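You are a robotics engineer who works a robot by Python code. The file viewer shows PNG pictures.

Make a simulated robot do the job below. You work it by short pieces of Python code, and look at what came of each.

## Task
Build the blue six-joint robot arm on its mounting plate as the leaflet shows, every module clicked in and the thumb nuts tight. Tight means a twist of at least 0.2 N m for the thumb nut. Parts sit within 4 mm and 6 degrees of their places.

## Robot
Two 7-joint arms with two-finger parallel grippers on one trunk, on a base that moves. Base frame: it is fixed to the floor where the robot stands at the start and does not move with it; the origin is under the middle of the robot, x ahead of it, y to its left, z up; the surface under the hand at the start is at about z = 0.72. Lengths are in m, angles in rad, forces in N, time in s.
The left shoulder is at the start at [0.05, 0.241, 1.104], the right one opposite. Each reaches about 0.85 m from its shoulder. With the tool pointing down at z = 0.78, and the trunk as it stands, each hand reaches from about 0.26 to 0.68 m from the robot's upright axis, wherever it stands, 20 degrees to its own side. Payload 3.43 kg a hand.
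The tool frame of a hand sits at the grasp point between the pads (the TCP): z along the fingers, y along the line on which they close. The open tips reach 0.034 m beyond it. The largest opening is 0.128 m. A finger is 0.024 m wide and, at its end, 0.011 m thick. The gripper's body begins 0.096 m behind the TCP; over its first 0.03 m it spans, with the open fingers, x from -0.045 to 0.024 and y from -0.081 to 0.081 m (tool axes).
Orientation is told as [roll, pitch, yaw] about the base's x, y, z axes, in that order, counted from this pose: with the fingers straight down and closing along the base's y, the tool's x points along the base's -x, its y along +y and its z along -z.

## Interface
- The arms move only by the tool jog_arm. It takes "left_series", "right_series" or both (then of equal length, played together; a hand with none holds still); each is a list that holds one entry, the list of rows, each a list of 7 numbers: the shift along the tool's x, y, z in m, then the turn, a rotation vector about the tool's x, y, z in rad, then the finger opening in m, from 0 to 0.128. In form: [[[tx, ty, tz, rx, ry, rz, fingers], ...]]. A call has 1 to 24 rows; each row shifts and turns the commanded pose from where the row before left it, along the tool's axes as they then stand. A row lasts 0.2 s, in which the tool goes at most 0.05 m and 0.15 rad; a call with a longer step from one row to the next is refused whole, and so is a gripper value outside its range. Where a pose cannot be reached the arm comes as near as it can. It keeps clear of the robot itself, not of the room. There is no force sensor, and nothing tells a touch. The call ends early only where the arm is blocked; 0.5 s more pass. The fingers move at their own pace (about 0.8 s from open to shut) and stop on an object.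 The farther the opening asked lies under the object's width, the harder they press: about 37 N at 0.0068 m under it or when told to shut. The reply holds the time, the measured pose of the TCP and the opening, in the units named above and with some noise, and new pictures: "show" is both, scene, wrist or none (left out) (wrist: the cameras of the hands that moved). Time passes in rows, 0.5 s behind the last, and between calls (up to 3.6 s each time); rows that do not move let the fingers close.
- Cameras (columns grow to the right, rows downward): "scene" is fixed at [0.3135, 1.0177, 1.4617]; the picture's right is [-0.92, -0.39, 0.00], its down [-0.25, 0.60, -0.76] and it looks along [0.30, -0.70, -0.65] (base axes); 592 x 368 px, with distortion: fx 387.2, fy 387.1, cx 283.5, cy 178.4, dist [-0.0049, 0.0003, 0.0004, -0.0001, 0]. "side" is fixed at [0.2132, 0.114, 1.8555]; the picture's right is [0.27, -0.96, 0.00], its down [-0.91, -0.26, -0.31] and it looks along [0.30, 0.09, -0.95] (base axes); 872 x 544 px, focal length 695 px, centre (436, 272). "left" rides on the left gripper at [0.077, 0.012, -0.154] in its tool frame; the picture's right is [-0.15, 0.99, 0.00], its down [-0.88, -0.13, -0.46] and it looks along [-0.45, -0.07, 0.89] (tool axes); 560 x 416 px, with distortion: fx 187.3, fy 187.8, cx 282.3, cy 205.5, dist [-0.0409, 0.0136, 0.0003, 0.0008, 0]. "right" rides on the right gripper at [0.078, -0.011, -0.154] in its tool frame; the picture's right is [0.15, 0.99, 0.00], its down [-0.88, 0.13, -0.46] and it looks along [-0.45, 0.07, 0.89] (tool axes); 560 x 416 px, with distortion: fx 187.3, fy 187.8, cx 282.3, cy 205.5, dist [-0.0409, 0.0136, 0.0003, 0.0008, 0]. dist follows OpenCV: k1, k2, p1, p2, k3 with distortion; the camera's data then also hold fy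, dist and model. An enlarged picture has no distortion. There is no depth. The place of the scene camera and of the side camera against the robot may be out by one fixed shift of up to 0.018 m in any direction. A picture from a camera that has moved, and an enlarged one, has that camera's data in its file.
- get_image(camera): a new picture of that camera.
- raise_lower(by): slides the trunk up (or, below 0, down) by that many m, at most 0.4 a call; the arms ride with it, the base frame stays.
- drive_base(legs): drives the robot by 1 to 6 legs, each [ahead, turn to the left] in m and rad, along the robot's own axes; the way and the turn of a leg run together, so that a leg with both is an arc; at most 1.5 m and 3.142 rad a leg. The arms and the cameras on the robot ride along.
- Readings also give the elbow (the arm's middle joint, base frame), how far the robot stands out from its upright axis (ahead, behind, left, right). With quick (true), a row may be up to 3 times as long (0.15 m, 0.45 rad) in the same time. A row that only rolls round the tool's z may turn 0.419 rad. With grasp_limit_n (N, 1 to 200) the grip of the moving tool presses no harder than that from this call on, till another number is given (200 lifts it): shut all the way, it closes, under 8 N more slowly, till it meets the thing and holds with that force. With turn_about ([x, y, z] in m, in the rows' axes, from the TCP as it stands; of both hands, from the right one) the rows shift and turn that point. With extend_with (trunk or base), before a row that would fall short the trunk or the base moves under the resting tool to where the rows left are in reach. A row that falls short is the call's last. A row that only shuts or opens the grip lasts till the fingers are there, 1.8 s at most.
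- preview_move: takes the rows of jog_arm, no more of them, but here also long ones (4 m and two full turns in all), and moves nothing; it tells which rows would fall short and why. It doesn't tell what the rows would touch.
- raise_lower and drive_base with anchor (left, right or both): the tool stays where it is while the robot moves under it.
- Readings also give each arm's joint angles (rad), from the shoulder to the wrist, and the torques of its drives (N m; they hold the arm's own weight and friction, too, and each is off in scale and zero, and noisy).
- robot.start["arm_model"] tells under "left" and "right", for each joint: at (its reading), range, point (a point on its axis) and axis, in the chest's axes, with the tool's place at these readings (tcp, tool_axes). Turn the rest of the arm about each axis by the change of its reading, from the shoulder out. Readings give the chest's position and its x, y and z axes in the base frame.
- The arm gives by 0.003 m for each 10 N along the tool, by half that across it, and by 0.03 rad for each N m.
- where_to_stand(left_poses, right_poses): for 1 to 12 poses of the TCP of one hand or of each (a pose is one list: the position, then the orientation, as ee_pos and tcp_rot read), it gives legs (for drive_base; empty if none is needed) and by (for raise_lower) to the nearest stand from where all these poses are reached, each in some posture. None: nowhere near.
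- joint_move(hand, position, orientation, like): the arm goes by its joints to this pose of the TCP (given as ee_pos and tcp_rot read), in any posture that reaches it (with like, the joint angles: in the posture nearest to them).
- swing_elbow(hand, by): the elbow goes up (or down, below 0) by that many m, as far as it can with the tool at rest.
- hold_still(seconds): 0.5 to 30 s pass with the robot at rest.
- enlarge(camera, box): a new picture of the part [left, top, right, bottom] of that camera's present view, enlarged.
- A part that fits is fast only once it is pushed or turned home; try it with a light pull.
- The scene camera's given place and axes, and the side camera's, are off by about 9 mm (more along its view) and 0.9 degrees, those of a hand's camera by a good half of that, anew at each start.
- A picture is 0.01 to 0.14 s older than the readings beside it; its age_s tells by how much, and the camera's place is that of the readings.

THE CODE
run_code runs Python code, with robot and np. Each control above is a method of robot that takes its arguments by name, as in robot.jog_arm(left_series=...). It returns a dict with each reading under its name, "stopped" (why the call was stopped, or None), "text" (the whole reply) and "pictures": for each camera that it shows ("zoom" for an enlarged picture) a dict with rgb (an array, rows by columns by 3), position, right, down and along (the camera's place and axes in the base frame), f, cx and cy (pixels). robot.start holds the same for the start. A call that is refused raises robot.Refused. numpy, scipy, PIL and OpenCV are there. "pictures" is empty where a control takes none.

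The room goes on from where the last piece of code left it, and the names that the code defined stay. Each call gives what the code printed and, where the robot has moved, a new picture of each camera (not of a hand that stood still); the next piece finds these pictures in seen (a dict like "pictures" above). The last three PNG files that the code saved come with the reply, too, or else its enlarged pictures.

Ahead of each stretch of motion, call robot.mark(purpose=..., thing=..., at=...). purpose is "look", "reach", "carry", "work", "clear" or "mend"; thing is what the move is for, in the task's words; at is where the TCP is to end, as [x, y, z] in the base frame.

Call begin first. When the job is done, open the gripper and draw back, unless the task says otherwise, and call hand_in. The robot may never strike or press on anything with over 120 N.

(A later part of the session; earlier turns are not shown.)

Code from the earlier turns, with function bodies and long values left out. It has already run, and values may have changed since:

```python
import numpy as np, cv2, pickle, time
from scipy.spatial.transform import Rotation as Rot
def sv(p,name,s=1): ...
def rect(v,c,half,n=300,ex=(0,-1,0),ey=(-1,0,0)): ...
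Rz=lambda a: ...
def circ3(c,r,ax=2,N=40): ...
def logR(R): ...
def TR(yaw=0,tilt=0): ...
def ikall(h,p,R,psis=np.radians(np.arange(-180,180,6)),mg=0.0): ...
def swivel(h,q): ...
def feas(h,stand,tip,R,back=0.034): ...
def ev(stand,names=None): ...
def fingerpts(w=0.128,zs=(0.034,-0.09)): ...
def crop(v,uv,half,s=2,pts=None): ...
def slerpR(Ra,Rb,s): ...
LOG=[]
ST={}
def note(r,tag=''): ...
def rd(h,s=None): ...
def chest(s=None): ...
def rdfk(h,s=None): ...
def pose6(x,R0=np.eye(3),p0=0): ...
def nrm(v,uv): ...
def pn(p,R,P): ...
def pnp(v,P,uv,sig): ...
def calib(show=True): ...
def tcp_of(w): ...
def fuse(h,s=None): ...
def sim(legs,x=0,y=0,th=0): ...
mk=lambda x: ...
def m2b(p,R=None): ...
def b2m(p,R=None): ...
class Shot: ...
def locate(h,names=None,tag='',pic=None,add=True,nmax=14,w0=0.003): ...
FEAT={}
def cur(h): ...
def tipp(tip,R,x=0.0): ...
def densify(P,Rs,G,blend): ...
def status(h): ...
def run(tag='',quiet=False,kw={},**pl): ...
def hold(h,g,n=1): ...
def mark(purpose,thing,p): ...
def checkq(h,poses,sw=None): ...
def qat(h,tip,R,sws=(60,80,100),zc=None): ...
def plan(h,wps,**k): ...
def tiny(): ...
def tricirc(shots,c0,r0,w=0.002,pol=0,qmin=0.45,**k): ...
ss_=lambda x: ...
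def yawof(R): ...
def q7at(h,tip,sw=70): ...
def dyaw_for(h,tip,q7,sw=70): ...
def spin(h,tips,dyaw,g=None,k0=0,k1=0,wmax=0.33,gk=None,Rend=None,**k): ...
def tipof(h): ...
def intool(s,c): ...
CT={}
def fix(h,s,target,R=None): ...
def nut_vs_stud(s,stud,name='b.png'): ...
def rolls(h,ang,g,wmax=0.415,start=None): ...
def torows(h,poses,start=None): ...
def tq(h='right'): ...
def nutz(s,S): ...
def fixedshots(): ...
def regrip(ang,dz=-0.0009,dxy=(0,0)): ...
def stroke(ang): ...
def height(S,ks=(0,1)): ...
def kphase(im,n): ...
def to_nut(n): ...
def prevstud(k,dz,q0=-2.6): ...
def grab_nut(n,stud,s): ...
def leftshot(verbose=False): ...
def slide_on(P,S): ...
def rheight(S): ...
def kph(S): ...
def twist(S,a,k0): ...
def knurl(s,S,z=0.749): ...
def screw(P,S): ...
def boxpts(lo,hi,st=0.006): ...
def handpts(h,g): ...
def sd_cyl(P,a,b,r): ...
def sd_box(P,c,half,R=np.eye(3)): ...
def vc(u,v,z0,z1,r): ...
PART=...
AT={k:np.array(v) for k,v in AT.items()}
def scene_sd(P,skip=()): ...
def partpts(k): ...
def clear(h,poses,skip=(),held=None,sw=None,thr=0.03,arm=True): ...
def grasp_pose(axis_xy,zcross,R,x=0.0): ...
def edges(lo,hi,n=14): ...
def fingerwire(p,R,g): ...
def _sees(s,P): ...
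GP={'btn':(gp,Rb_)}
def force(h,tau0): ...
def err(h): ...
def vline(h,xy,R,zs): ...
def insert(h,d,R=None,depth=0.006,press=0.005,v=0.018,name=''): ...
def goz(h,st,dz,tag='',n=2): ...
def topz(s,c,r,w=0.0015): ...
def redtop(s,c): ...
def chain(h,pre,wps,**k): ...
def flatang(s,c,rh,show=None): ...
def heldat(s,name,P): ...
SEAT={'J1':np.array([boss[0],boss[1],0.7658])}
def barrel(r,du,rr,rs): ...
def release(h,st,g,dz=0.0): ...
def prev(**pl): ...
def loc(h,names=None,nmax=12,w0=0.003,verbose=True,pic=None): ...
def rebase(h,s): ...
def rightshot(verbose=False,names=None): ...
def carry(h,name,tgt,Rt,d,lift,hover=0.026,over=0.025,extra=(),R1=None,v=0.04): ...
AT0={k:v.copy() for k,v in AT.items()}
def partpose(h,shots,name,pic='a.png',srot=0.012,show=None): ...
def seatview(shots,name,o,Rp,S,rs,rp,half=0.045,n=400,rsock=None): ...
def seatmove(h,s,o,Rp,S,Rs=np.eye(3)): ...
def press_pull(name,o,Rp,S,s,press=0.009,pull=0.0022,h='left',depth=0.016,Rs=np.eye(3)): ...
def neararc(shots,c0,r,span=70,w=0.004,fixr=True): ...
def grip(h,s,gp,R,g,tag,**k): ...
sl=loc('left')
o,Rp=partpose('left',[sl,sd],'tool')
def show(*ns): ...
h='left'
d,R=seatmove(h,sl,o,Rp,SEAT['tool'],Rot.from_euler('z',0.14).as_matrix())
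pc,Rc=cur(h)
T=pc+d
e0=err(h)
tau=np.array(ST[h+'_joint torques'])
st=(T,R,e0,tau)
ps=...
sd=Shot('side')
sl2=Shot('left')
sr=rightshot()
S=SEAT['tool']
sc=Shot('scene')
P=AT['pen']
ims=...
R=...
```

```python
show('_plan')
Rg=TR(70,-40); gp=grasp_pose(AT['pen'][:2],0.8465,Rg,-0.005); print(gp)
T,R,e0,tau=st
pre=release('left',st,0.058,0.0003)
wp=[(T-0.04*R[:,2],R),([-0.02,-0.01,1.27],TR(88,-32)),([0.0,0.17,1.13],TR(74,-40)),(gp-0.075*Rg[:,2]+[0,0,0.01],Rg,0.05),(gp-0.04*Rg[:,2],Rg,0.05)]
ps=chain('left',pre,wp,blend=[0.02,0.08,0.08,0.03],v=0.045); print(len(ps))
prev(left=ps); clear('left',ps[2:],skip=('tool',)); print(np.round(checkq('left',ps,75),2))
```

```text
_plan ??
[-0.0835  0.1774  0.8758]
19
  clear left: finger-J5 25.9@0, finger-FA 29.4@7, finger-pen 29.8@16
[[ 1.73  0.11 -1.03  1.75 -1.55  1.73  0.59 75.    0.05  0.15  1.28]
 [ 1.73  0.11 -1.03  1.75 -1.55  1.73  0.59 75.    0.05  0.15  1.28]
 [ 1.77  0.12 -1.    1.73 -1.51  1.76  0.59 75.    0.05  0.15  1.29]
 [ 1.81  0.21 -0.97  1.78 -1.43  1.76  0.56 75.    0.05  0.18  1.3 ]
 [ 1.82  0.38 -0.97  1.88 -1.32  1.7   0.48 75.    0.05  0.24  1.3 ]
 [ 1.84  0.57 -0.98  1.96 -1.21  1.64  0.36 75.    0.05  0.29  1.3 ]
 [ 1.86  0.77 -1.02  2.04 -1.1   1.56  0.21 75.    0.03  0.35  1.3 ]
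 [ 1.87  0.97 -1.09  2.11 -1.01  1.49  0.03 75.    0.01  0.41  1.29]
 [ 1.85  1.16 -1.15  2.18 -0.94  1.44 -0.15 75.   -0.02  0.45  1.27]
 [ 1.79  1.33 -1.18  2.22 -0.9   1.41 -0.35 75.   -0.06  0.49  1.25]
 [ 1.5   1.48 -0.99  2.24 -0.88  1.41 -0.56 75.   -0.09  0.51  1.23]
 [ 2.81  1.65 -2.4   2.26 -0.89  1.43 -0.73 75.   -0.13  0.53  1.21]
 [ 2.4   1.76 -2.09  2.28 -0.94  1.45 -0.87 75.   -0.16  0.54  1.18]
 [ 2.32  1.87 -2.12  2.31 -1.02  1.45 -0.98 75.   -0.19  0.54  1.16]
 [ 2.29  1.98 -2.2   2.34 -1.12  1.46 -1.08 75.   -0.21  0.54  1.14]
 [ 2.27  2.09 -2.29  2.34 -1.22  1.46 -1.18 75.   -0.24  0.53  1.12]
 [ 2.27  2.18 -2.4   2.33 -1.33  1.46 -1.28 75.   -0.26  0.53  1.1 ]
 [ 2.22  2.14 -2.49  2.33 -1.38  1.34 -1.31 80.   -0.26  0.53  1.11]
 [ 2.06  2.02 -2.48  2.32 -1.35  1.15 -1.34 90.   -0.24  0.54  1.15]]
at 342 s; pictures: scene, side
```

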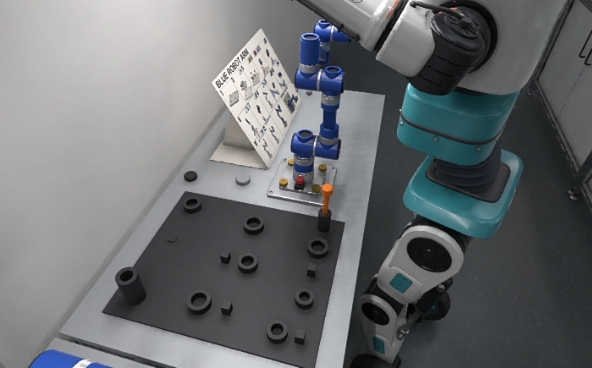

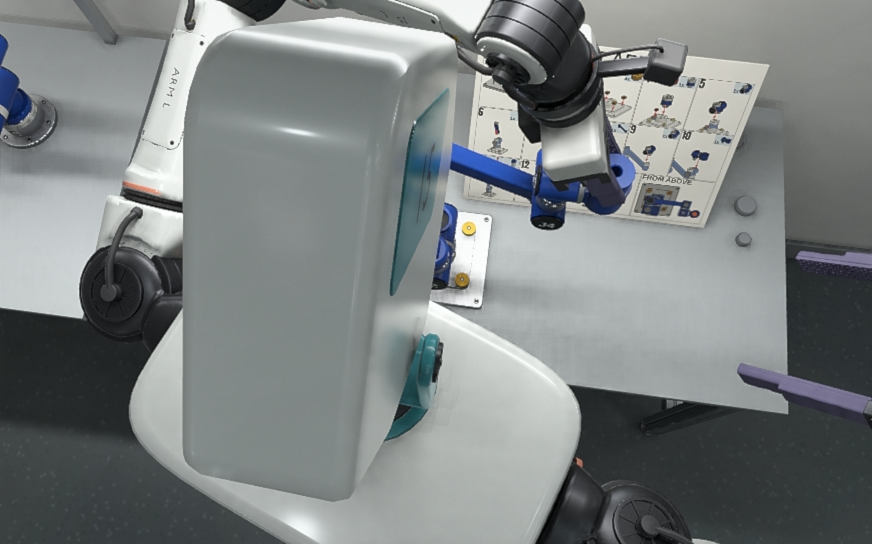

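```python
for tag,s in LOG[-26:]:
    print('%-16s t=%.1f'%(tag,s['time']),np.round(b2m(np.array(s['left_ee_pos'])),3),np.round(s['left_joint angles'],2),'sw %.0f'%np.degrees(swivel('left',np.array(s['left_joint angles']))))
print([j['range'] for j in robot.start['arm_model']['left']['joints']] if 'joints' in robot.start['arm_model']['left'] else robot.start['arm_model']['left'])
print(robot.preview_move(left_series=[torows('left',ps)])['text'])
```

```text
pull             t=283.7 [-0.055  0.025  1.069] [ 1.73  0.62 -1.41  2.26 -1.31  1.68 -1.12] sw 90
release J3       t=284.7 [-0.055  0.025  1.069] [ 1.73  0.62 -1.41  2.26 -1.31  1.68 -1.12] sw 90
to FA            t=288.6 [0.26  0.461 0.899] [ 1.34  1.23 -1.54  0.97 -1.52  1.36 -1.48] sw 98
grip FA          t=290.5 [0.262 0.46  0.836] [ 1.2   1.15 -1.55  0.84 -1.47  1.23 -1.54] sw 104
carry FA         t=295.0 [-0.008  0.025  1.156] [ 2.06  0.64 -1.53  2.   -1.07  1.71  0.18] sw 99
press FA         t=296.8 [-0.007  0.027  1.131] [ 2.03  0.66 -1.57  2.05 -1.12  1.65  0.19] sw 99
pull             t=297.7 [-0.005  0.027  1.132] [ 2.03  0.66 -1.57  2.05 -1.12  1.65  0.19] sw 99
release FA       t=298.5 [-0.005  0.027  1.133] [ 2.03  0.66 -1.57  2.05 -1.12  1.65  0.19] sw 99
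to J4            t=302.3 [-0.059  0.461  0.848] [ 1.82  2.32 -2.17  2.17 -1.95  1.33  0.29] sw 93
grip J4          t=304.4 [-0.057  0.46   0.784] [ 1.88  2.25 -2.42  2.04 -2.05  1.15  0.33] sw 100
carry J4         t=309.3 [-0.009 -0.14   1.144] [ 2.02  0.12 -1.6   1.5  -1.13  1.62  1.74] sw 107
press J4         t=311.1 [-0.011 -0.14   1.118] [ 1.99  0.13 -1.65  1.55 -1.15  1.56  1.75] sw 108
pull             t=311.9 [-0.01  -0.139  1.118] [ 1.99  0.13 -1.64  1.55 -1.15  1.56  1.75] sw 108
release J4       t=312.8 [-0.011 -0.139  1.118] [ 1.99  0.13 -1.65  1.55 -1.15  1.56  1.75] sw 108
to J5            t=317.2 [-0.09   0.397  0.838] [ 1.57  2.29 -2.18  2.14 -1.52  1.   -1.49] sw 110
grip J5          t=319.0 [-0.088  0.387  0.784] [ 1.66  2.19 -2.43  2.05 -1.63  0.83 -1.44] sw 116
carry J5         t=323.6 [-0.054 -0.131  1.206] [ 1.86  0.29 -1.19  1.83 -1.31  1.62  0.43] sw 86
press J5         t=325.5 [-0.053 -0.129  1.181] [ 1.81  0.32 -1.22  1.9  -1.36  1.58  0.44] sw 86
pull             t=326.4 [-0.053 -0.128  1.181] [ 1.81  0.32 -1.21  1.89 -1.35  1.58  0.44] sw 86
release J5       t=327.2 [-0.052 -0.128  1.18 ] [ 1.81  0.32 -1.22  1.9  -1.36  1.58  0.44] sw 86
to tool          t=331.4 [-0.089  0.259  0.848] [ 1.01  1.91 -1.92  2.42 -1.79  0.53 -0.82] sw 126
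grip tool        t=333.2 [-0.089  0.25   0.806] [ 0.99  1.76 -2.02  2.34 -2.    0.44 -0.64] sw 131
carry tool       t=338.2 [-0.057 -0.178  1.277] [ 2.04  0.18 -1.2   1.61 -1.27  1.58  0.5 ] sw 93
sleeve in        t=339.7 [-0.056 -0.178  1.254] [ 2.    0.19 -1.22  1.67 -1.31  1.55  0.52] sw 93
sleeve press     t=341.5 [-0.055 -0.178  1.217] [ 1.94  0.22 -1.27  1.76 -1.37  1.48  0.56] sw 93
pull             t=342.4 [-0.056 -0.178  1.217] [ 1.94  0.21 -1.26  1.76 -1.36  1.49  0.56] sw 93
{'at': [1.67674, 0.9917, -1.31266, 2.09527, -1.34076, 1.83888, -1.9984], 'range': [[-1.15192, 2.96706], [-0.40143, 2.56563], [-2.56563, 2.56563], [0.03491, 2.51327], [-2.86234, 2.86234], [-2.00713, 2.00713], [-3.00197, 3.00197]], 'point': [[0.05, 0.1767, 0.0], [0.05, 0.2411, 0.0], [0.1006, 0.319, 0.0054], [0.2342, 0.49, 0.0247], [0.2899, 0.415, 0.0546], [0.3717, 0.2361, 0.1086], [0.3717, 0.2361, 0.0536]], 'axis': [[0.0, -1.0, 0.0], [-0.1058, 0.0, 0.9944], [-0.5441, -0.837, -0.0579], [0.3148, -0.1397, -0.9388], [-0.4007, 0.8771, -0.2649], [0.9095, 0.4156, 0.0003], [-0.0003, 0.0, 1.0]], 'slides': [False, False, False, False, False, False, False], 'tcp': [0.3717, 0.2361, -0.1274], 'tool_axes': [[-1.0, -0.001, -0.0003], [-0.001, 1.0, 0.0], [0.0003, 0.0, -1.0]]}
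every row is in reach
at 342 s; pictures: scene, side
```

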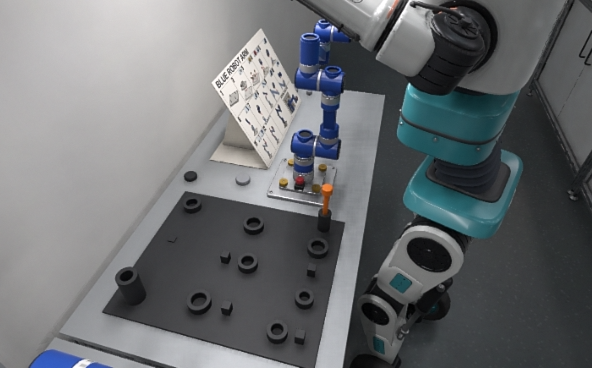

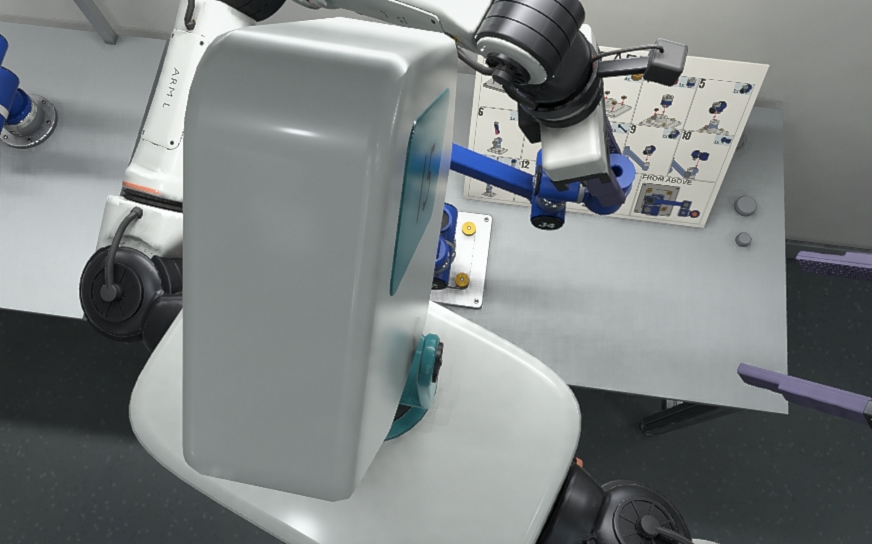

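```python
mark('clear','tool sleeve',T-0.04*R[:,2]); run('release tool',quiet=True,left=ps[:2])
mark('reach','pen',gp); run('to pen',left=ps[2:])
sl=loc('left'); sc=Shot('scene'); P=AT['pen']
c=sl.circ(P+[0,0,.016],.012,0.003); print(c)
ims=[s.prof(P+[0,0,-0.02],0.05,450,circ=[(P,.013),(P+[0,0,.016],.013),(P+[0,0,-.068],.0057),(P+[0,0,-.068],.016)]) for s in (sl,sc)]
sv(np.hstack(ims+[sl.rect(P+[0,0,.016],.02,450,[.013])]),'a.png'); tiny()
```

```text
left t=347.0 tcp [-0.0749  0.2004  0.9064] err mm [-0.2 -1.2  0. ] mrad [-4.  -3.5 -1.9] grip 0.0501 q [ 0.92  1.81 -1.58  2.33 -1.08  0.75 -1.52] sw 116 chest 1.226
  left J2s:0.4 nutC:0.7 s_nl:0.2 nutB:0.5 s_fl:0.4 | tcp [-0.0745  0.2007  0.9066] vis-read [0.4 0.3 0.2] [0.4 0.3 0.4]
(array([-0.0895,  0.1604,  0.857 ]), np.float64(0.012930886048185784), np.float64(0.9166666666666666), 5.887427055016792e-05)
at 347 s; pictures: scene, left, side, a.png, z.png
```

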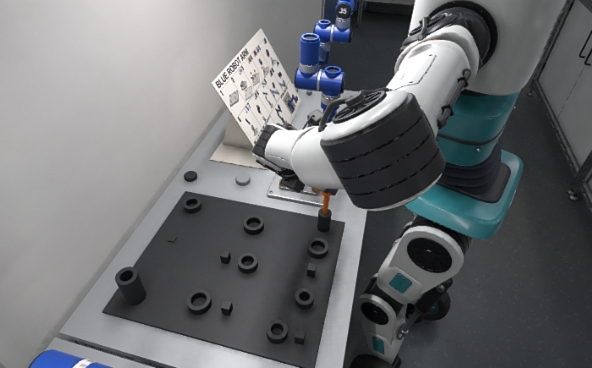

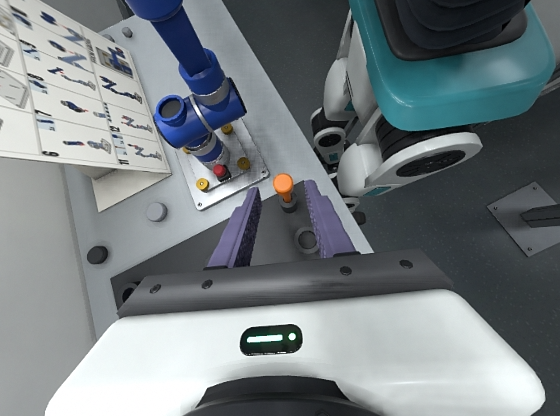

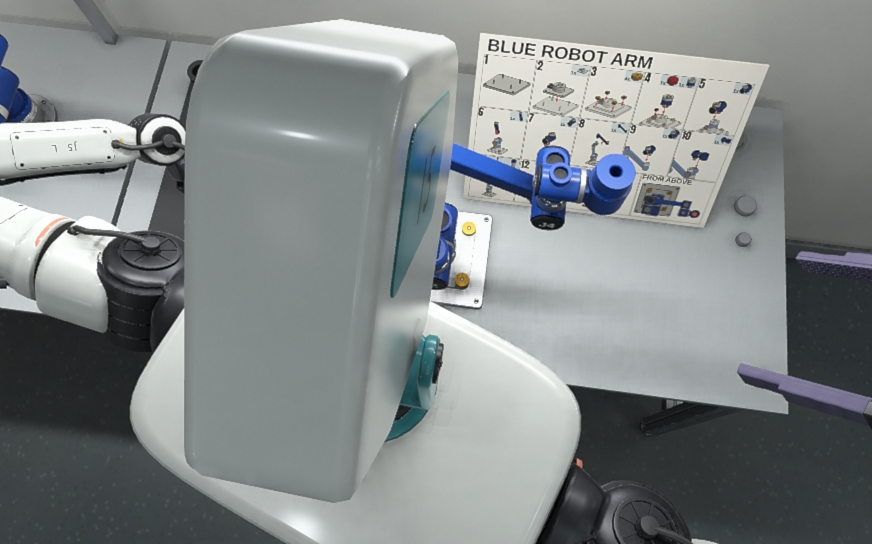

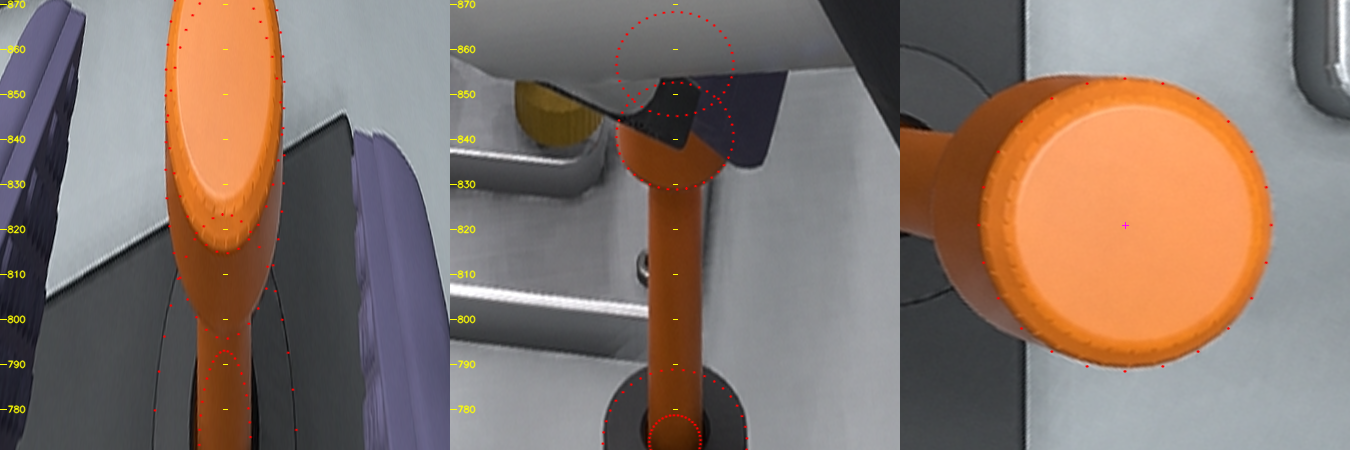

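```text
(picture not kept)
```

```python
sd=Shot('side'); sr=rightshot()
S=SEAT['pen']
print('side bore',sd.circ(S,.0073,.002),'rim',sd.circ(S,.0198,.002))
print('cJ2',sl.circ(CT['cJ2'],.021,.003),'cFA',sl.circ(CT['cFA'],.019,.003))
print('J2 socket',FEAT['J2s'],sl.circ(FEAT['J2s'][0],FEAT['J2s'][1]))
sv(np.hstack([sd.rect(S,.025,350,[.006,.0073,.0198]),sl.look(CT['cJ2'],.03,350,[circ3(CT['cJ2'],.021)]),sl.look(CT['cFA'],.03,350,[circ3(CT['cFA'],.019)]),sl.look(SEAT['cJ2'],.04,350,[circ3(SEAT['cJ2'],.021)])]),'a.png')
AT['pen']=np.array([-0.0895,0.1604,0.841]); AT0['pen']=AT['pen'].copy()
gp=grasp_pose(AT['pen'][:2],0.847,Rg,-0.005)
rebase('left',sl)
tgt,Rt=grip('left',sl,gp,Rg,0.014,'pen'); print(tgt,GP['pen'][0],ST['left_grip_width'])
sl2=loc('left'); sr=rightshot(); P=AT['pen']
sv(np.hstack([s.look(P,0.035,450,[circ3(P,.013),circ3(P+[0,0,.016],.013)]) for s in (sl2,sr,Shot('scene'))]),'b.png'); tiny()
```

```text
side bore (array([-0.0547, -0.1924,  1.2037]), np.float64(0.006222026319860598), np.float64(1.0), 1.686006152951258e-05) rim (array([-0.054 , -0.1927,  1.2037]), np.float64(0.019710020597386396), np.float64(0.8083333333333333), 8.184831753250587e-05)
cJ2 (array([0.1676, 0.0431, 0.7313]), np.float64(0.018561643590856342), np.float64(0.975), 0.0001625572575069138) cFA (array([0.3173, 0.0695, 0.7315]), np.float64(0.018628531902058855), np.float64(0.575), 0.0003270824439864778)
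J2 socket (array([ 0.0011, -0.0002,  0.8842]), 0.0208, 0) (array([ 0.001 , -0.0001,  0.8842]), np.float64(0.020974799310489935), np.float64(0.8416666666666667), 6.633918458548821e-05)
left t=348.9 tcp [-0.0839  0.1778  0.8754] err mm [-0.5  0.4 -0.9] mrad [ 3.   6.6 -1.2] grip 0.0243 q [ 0.86  1.69 -1.61  2.32 -1.22  0.65 -1.4 ] sw 116 chest 1.226
[-0.0833  0.1773  0.8763] [-0.0834  0.1778  0.8758] 0.0243
  left J2s:0.7 nutC:0.5 s_nl:0.3 nutB:0.4 s_fl:0.6 nutA:1.0 | tcp [-0.0835  0.1783  0.8757] vis-read [0.4 0.6 0.3] [1.6 0.4 0.1]
at 349 s; pictures: scene, left, side, a.png, b.png, z.png
```

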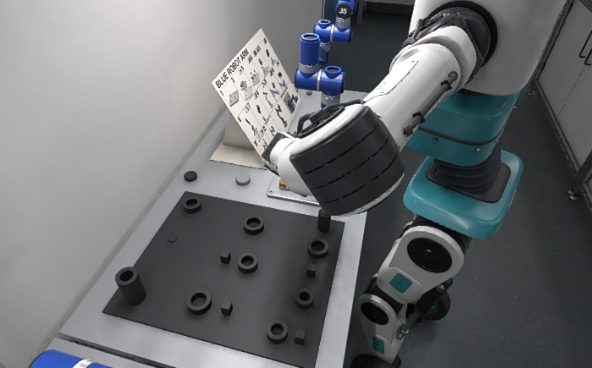

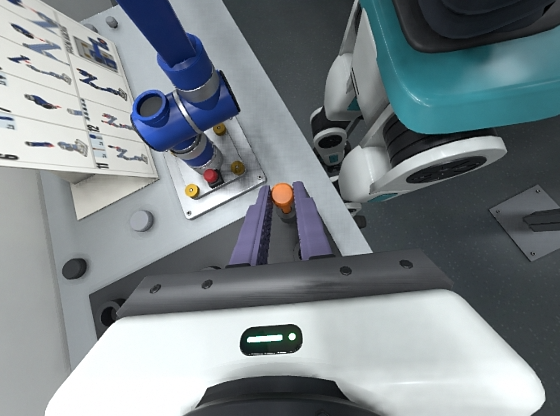

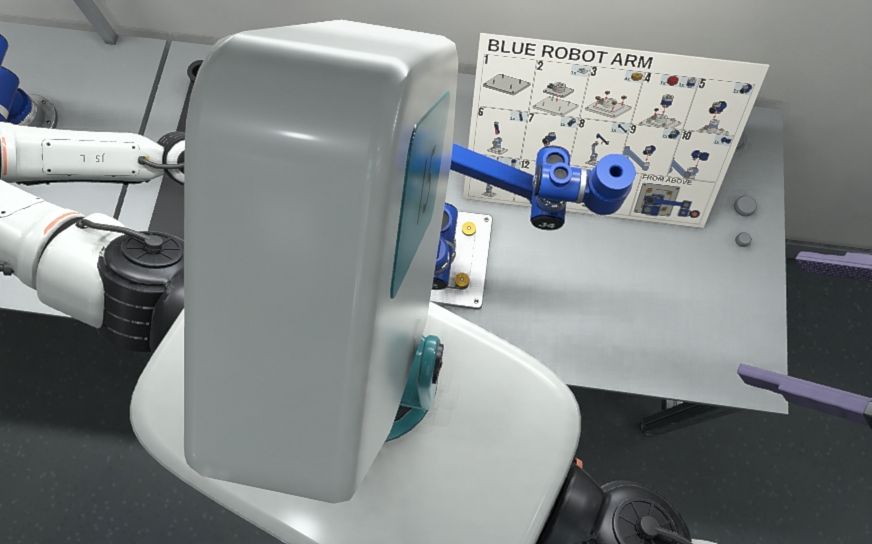

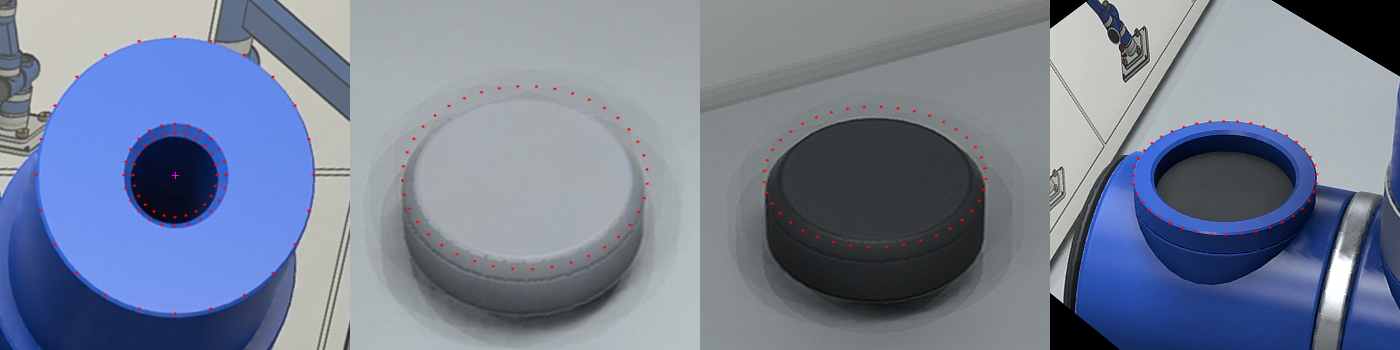

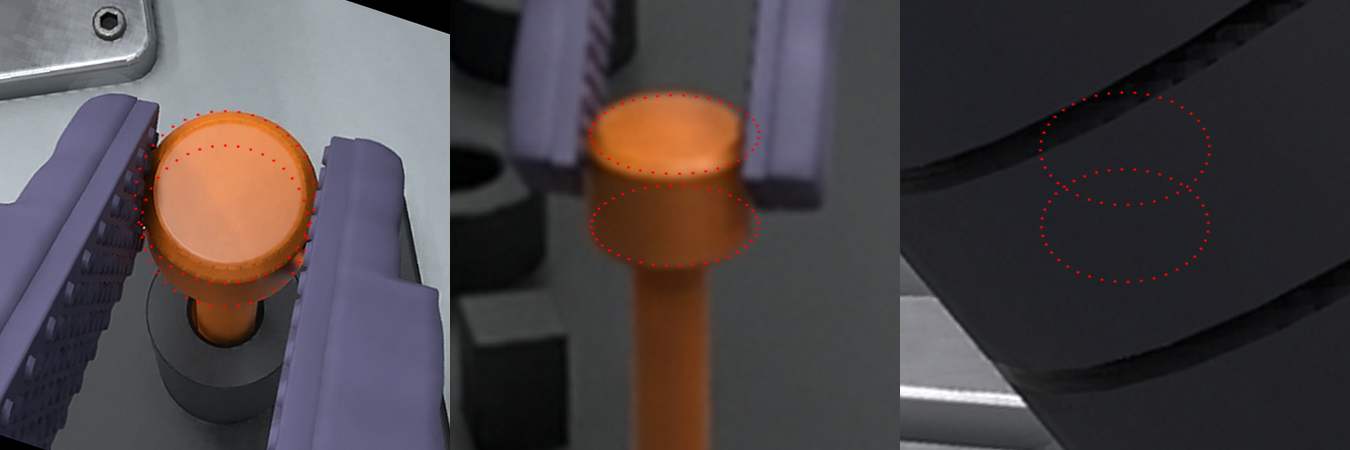

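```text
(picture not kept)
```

```python
SEAT['pen']=np.array([-0.0541,-0.1926,1.2037])
R1=TR(103,-40); dR=R1@Rg.T
hov=SEAT['pen']+[0,0,0.123+0.007]+dR@(tgt-AT['pen']); print(hov)
wp=[(tgt+[0,0,0.03],Rt),(tgt+[0,0,0.095],Rt),([-0.01,0.19,1.12],TR(76,-40)),([-0.02,0.05,1.375],TR(90,-40)),(hov+[0,0,0.018],R1),(hov,R1)]
ps=plan('left',wp,blend=[0.001,0.025,0.08,0.09,0.015],v=0.042); print(len(ps))
prev(left=ps); clear('left',ps[3:],held=('pen',GP['pen']),sw=100)
print(np.round([b2m(p[0]) for p in ps],3))
```

```text
[-0.0582 -0.175   1.369 ]
21
  clear left: held-tool 7.5@17, held-FA 23.7@9
[[-0.083  0.177  0.896]
 [-0.083  0.177  0.93 ]
 [-0.081  0.178  0.97 ]
 [-0.066  0.18   1.007]
 [-0.048  0.183  1.043]
 [-0.032  0.184  1.079]
 [-0.02   0.179  1.117]
 [-0.014  0.168  1.154]
 [-0.013  0.151  1.191]
 [-0.014  0.132  1.226]
 [-0.016  0.113  1.261]
 [-0.017  0.094  1.296]
 [-0.019  0.071  1.328]
 [-0.023  0.041  1.355]
 [-0.028  0.006  1.372]
 [-0.034 -0.033  1.379]
 [-0.041 -0.072  1.381]
 [-0.047 -0.112  1.384]
 [-0.054 -0.149  1.386]
 [-0.058 -0.174  1.383]
 [-0.058 -0.175  1.369]]
at 349 s; pictures: scene, side
```

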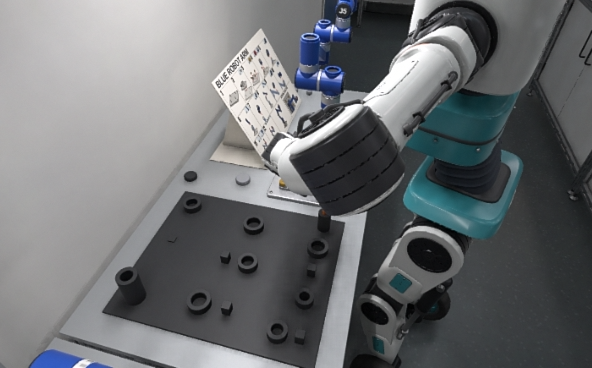

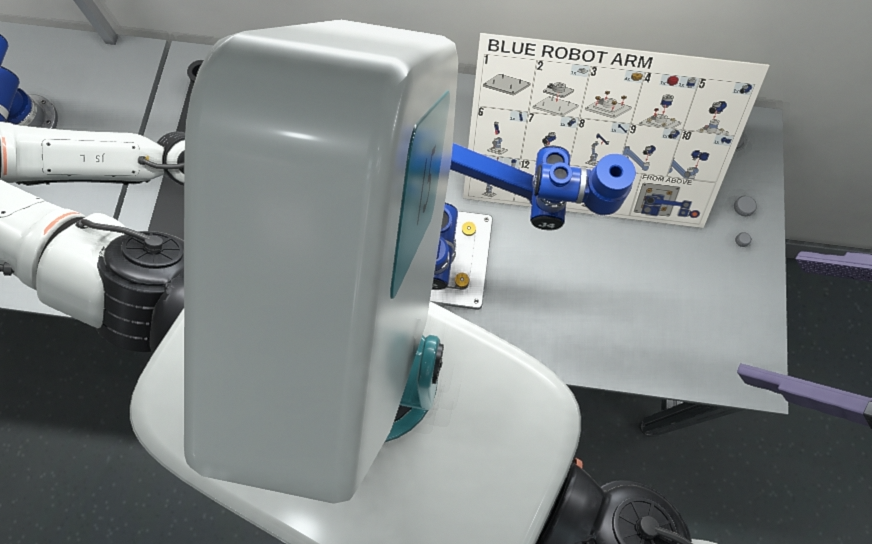

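```python
mark('carry','pen',hov); run('carry pen',left=ps)
FEAT['tools']=(SEAT['pen'].copy(),0.0197,0)
sl=loc('left'); sr=rightshot(); sd=Shot('side')
def penpts(o,Rp): return [o+circ3((0,0,z),r,N=24)@Rp.T for z,r in [(0,.013),(.016,.013),(-.04,.0057),(-.08,.0057),(-.11,.0057)]]+[o+Rp@[0,0,-.123]]
p,R=sl.tcp(); g0,Rg0=GP['pen']; Rp=R@Rg0.T; o=p+Rp@(AT['pen']-g0); print(o,logR(Rp),o+Rp@[0,0,-.123])
S=SEAT['pen']
sv(np.hstack([s.look(S+[0,0,.005],0.025,450,penpts(o,Rp)+[circ3(S,.0073),circ3(S,.0198)]) for s in (sl,sr,sd)]),'a.png')
sv(np.hstack([s.look(o+[0,0,-.05],0.085,450,penpts(o,Rp)+[circ3(S,.0073),circ3(S,.0198)]) for s in (sl,Shot('scene'),sd)]),'b.png'); tiny()
```

```text
left t=353.6 tcp [-0.059  -0.1751  1.3675] err mm [-0.8 -0.1 -1.5] mrad [3.6 2.3 1.4] grip 0.0241 q [ 2.15  0.26 -1.11  1.62 -1.31  1.5   0.6 ] sw 93 chest 1.226
  left J5s:0.1 | tcp [-0.0587 -0.1746  1.3675] vis-read [0.3 0.5 0. ] [ 0.2 -0.1 -0. ]
[-0.054  -0.1924  1.3327] [ 0.0033 -0.0063  0.5785] [-0.0534 -0.1918  1.2097]
at 354 s; pictures: scene, left, side, a.png, b.png, z.png
```

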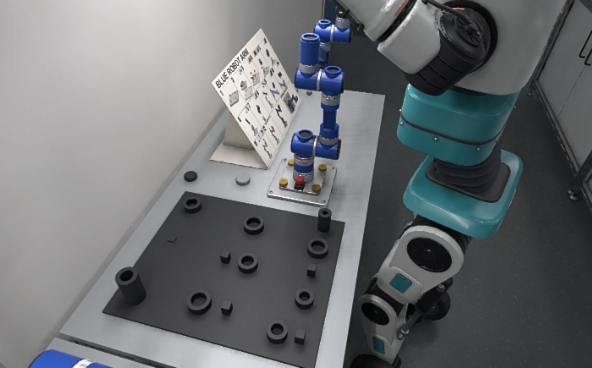

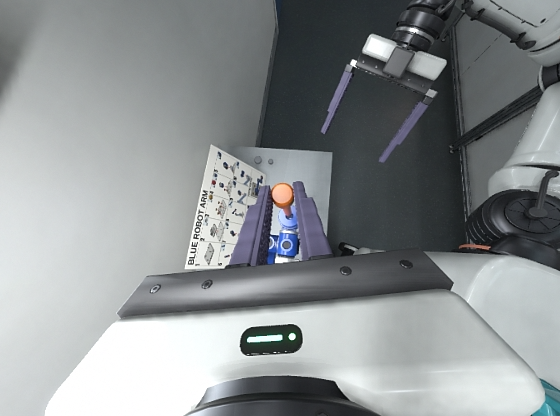

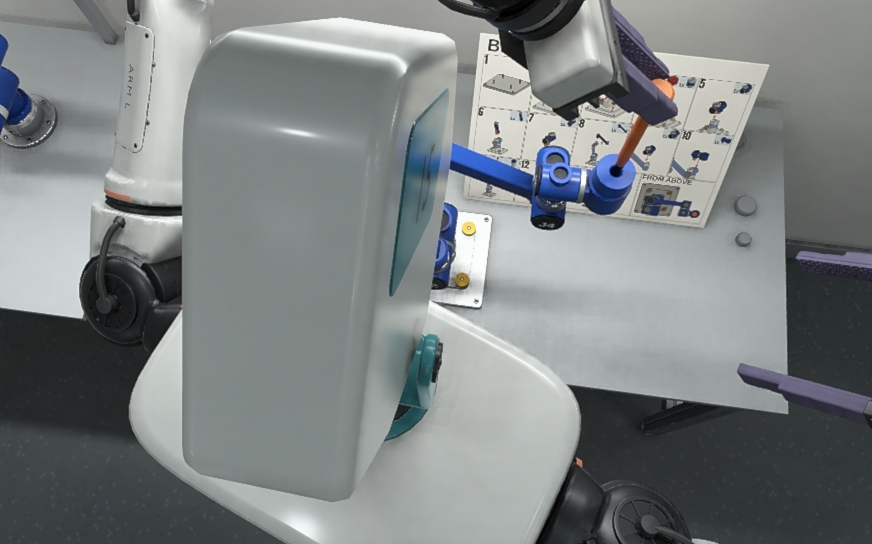

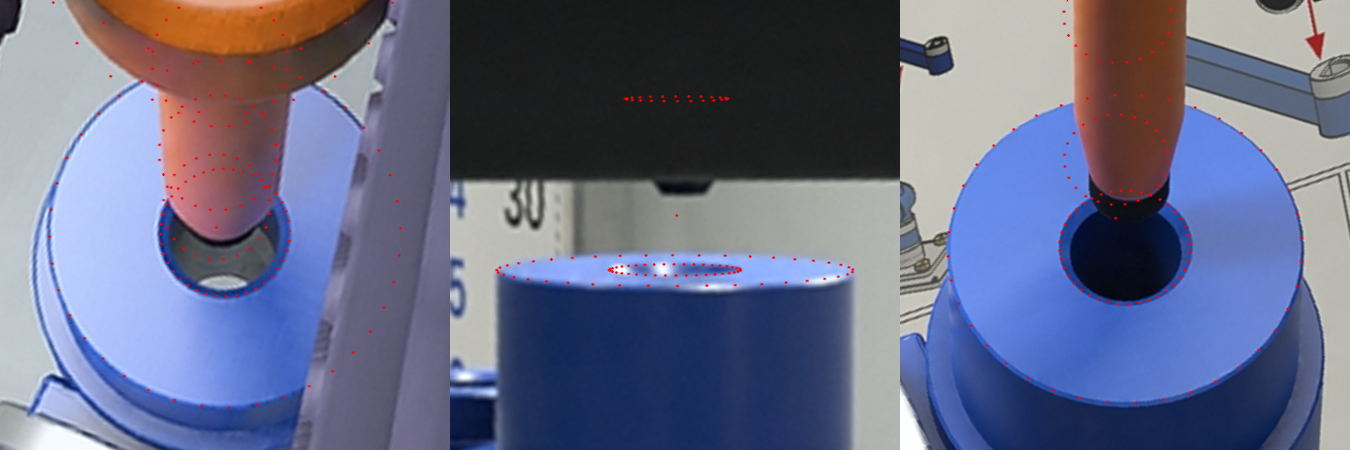

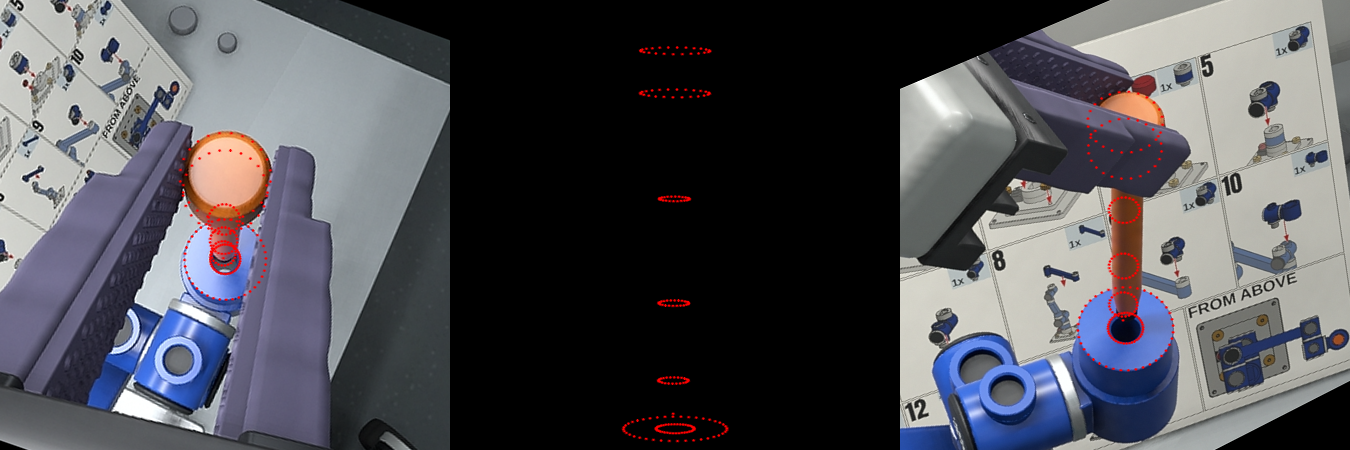

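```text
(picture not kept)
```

```python
h='left'
d,R=seatmove(h,sl,o+[0.0002,-0.0008,0],Rp,SEAT['pen'],Rot.from_euler('z',0.5785).as_matrix()); print(d)
mark('work','pen',cur(h)[0]+d)
pc,Rc=cur(h); T=pc+d; e0=err(h); tau=np.array(ST[h+'_joint torques']); st=(T,R,e0,tau)
run('pen in',left=vline(h,T,R,T[2]+np.array([0.126,0.121,0.116,0.111,0.106,0.101,0.095]))); print(np.round((err(h)-e0)*1e3,1),np.round(force(h,tau),1))
if abs((err(h)-e0)[2])<0.003:
    run('pen down',left=vline(h,T,R,T[2]+np.array([0.085,0.072,0.058,0.044,0.031,0.020,0.012]))); print(np.round((err(h)-e0)*1e3,1),np.round(force(h,tau),1))
    if abs((err(h)-e0)[2])<0.003:
        run('pen press',left=vline(h,T,R,T[2]+np.array([0.007,0.003,-0.001,-0.004,-0.006]))); print(np.round((err(h)-e0)*1e3,1),np.round(force(h,tau),1),'hand from seat',(err(h)-e0)[2]-0.006)
sr=rightshot(); sd=Shot('side'); sl2=Shot('left'); S=SEAT['pen']
sv(np.hstack([s.look(S,0.03,400,[circ3(S,.013),circ3(S+[0,0,.016],.013),circ3(S,.0198)]) for s in (sl2,sr,sd)]+[sr.look(S-[0,0,.06],0.08,400)]),'a.png'); tiny()
```

```text
[-0.0001  0.0007 -0.1291]
left t=355.3 tcp [-0.0582 -0.1751  1.3331] err mm [ 0.  -0.8 -1.8] mrad [ 4.3 -0.5  1.6] grip 0.0241 q [ 2.1   0.29 -1.13  1.74 -1.35  1.44  0.65] sw 93 chest 1.226
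[ 0.8 -0.7 -0.3] [-0.4 -0.1 -0.1]
left t=357.1 tcp [-0.0579 -0.1748  1.2504] err mm [ 0.3 -0.5 -1.5] mrad [ 1.9 -1.2  1. ] grip 0.0241 q [ 1.96  0.35 -1.23  1.97 -1.5   1.32  0.77] sw 93 chest 1.226
[ 1.1 -0.4 -0.1] [-1.8 -0.   0.8]
left t=358.2 tcp [-0.0587 -0.1745  1.2378] err mm [-0.5 -0.2  3.9] mrad [-7.6 -8.2  2.2] grip 0.0241 q [ 1.94  0.36 -1.24  2.   -1.54  1.3   0.79] sw 93 chest 1.226
[ 0.3 -0.1  5.3] [-2.1  3.3 -7.3] hand from seat -0.0006623453634986235
at 358 s; pictures: scene, left, side, a.png, z.png
```

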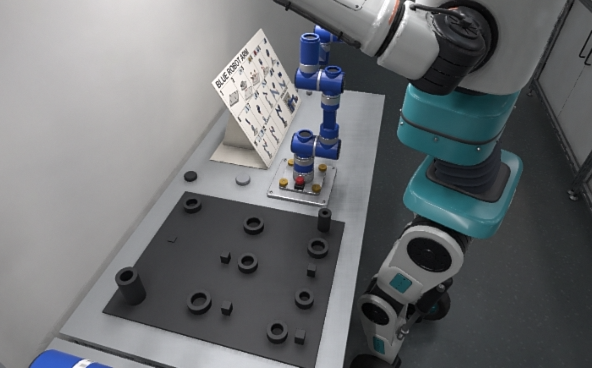

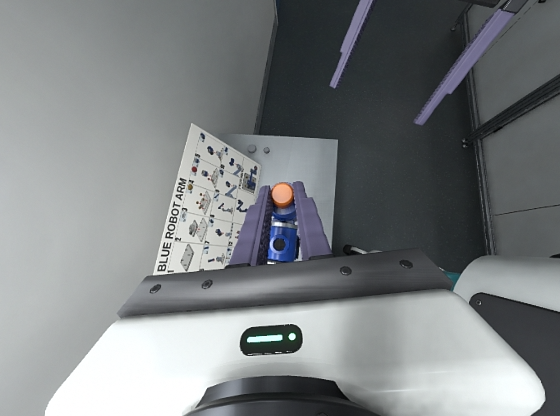

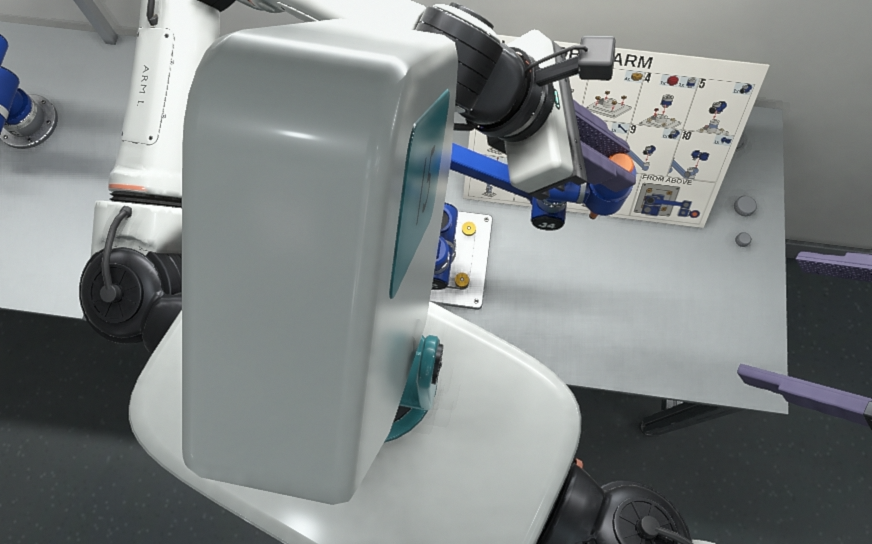

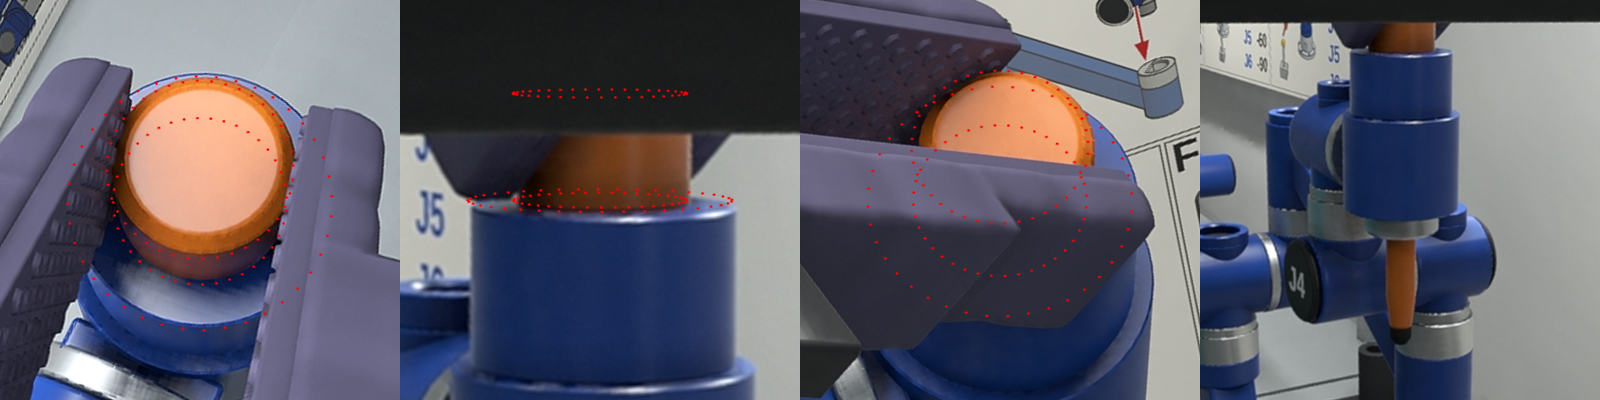

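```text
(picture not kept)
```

```python
mark('work','pen',T+[0,0,0.002])
goz('left',st,0.0020,'pull',3)
sr=rightshot(); S=SEAT['pen']
sv(np.hstack([sr.look(S,0.022,600),sr.look(S-[0,0,.06],0.08,600)]),'a.png'); tiny()
```

```text
pull dz 2.0: tcp at 0.8 mm from seat, err change mm [ 0.9 -0.1 -1.2] force [-2.6 -0.7  3.3] grip 0.0241
at 359 s; pictures: scene, side, a.png, z.png
```

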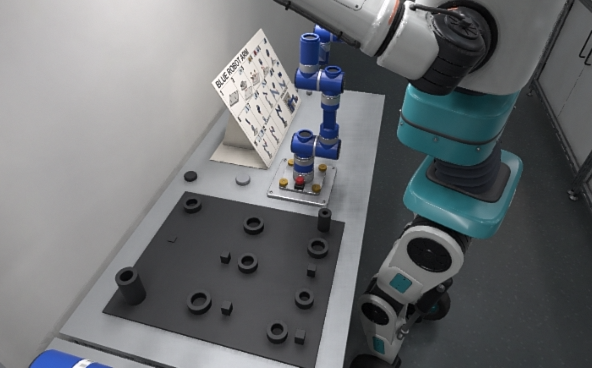

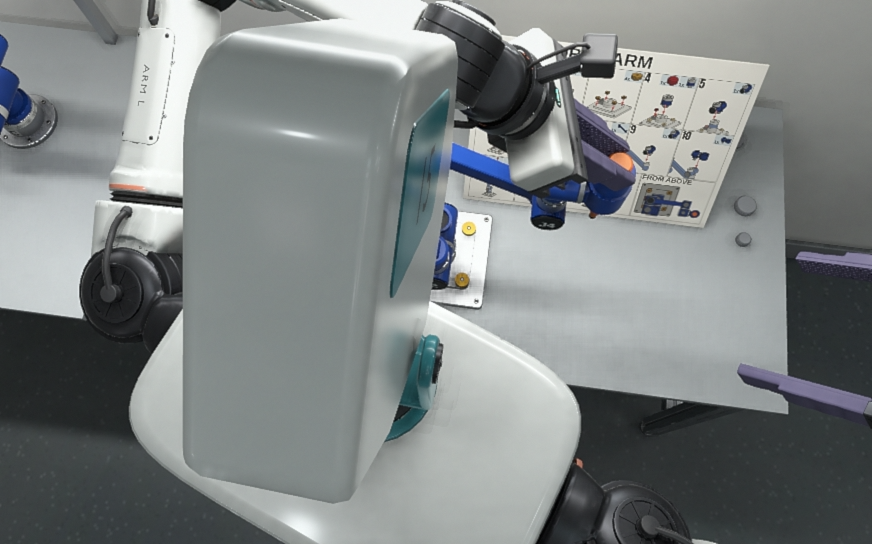

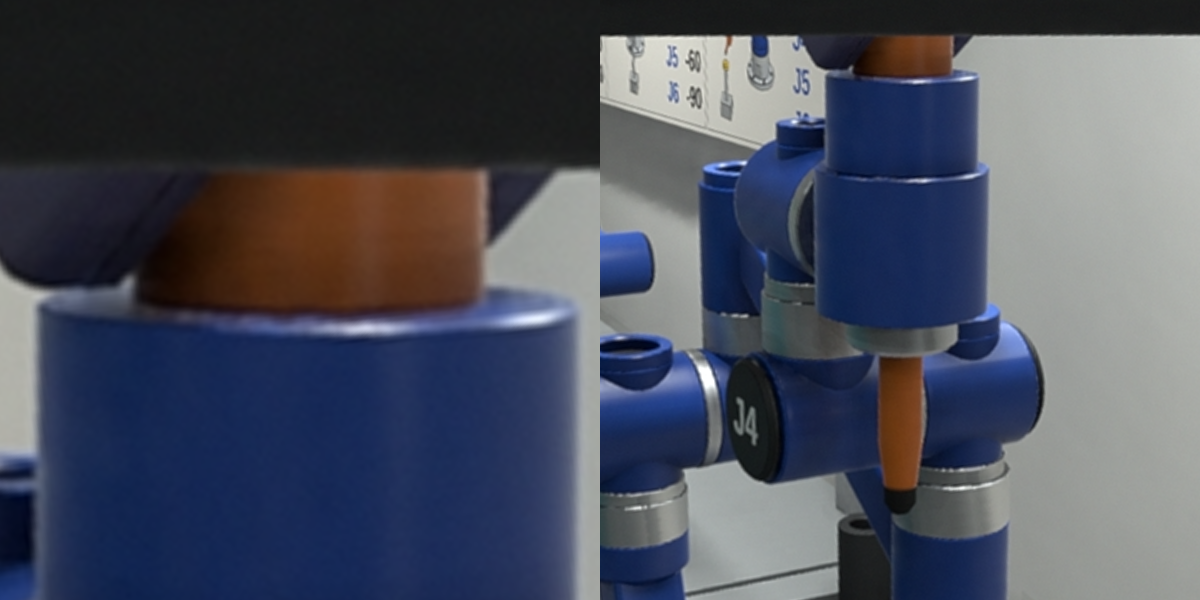

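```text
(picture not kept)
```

```python
AT['pen']=SEAT['pen'].copy(); FEAT.pop('tools',None)
ex=np.array([0,-1.,0]); ey=np.array([-0.148,0,-0.264]); ey/=np.linalg.norm(ey); c0=np.array([0.188,-0.238,0.848])
ims=[]
for s in (sr,Shot('scene')):
    row=[]
    for dv in (-0.165,-0.08,0.005,0.13):
        c=c0+ey*0.103+ex*dv
        v=s.view(c,0.05); row.append(np.ascontiguousarray(rect(v,c,0.05,380,ex,ey)))
    ims.append(np.hstack(row))
sv(np.vstack(ims),'a.png'); tiny()
```

```text
at 359 s; pictures: a.png, z.png
```

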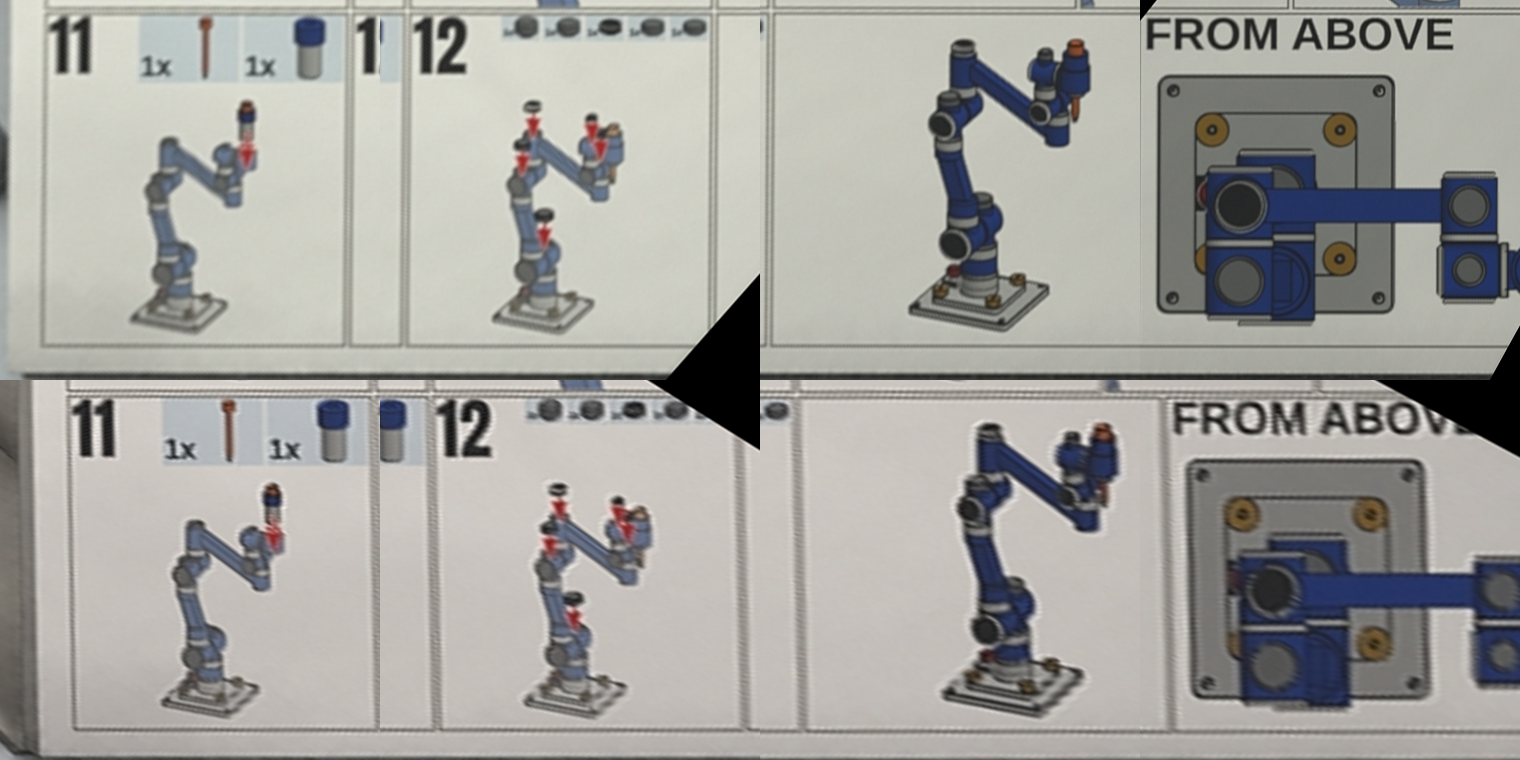

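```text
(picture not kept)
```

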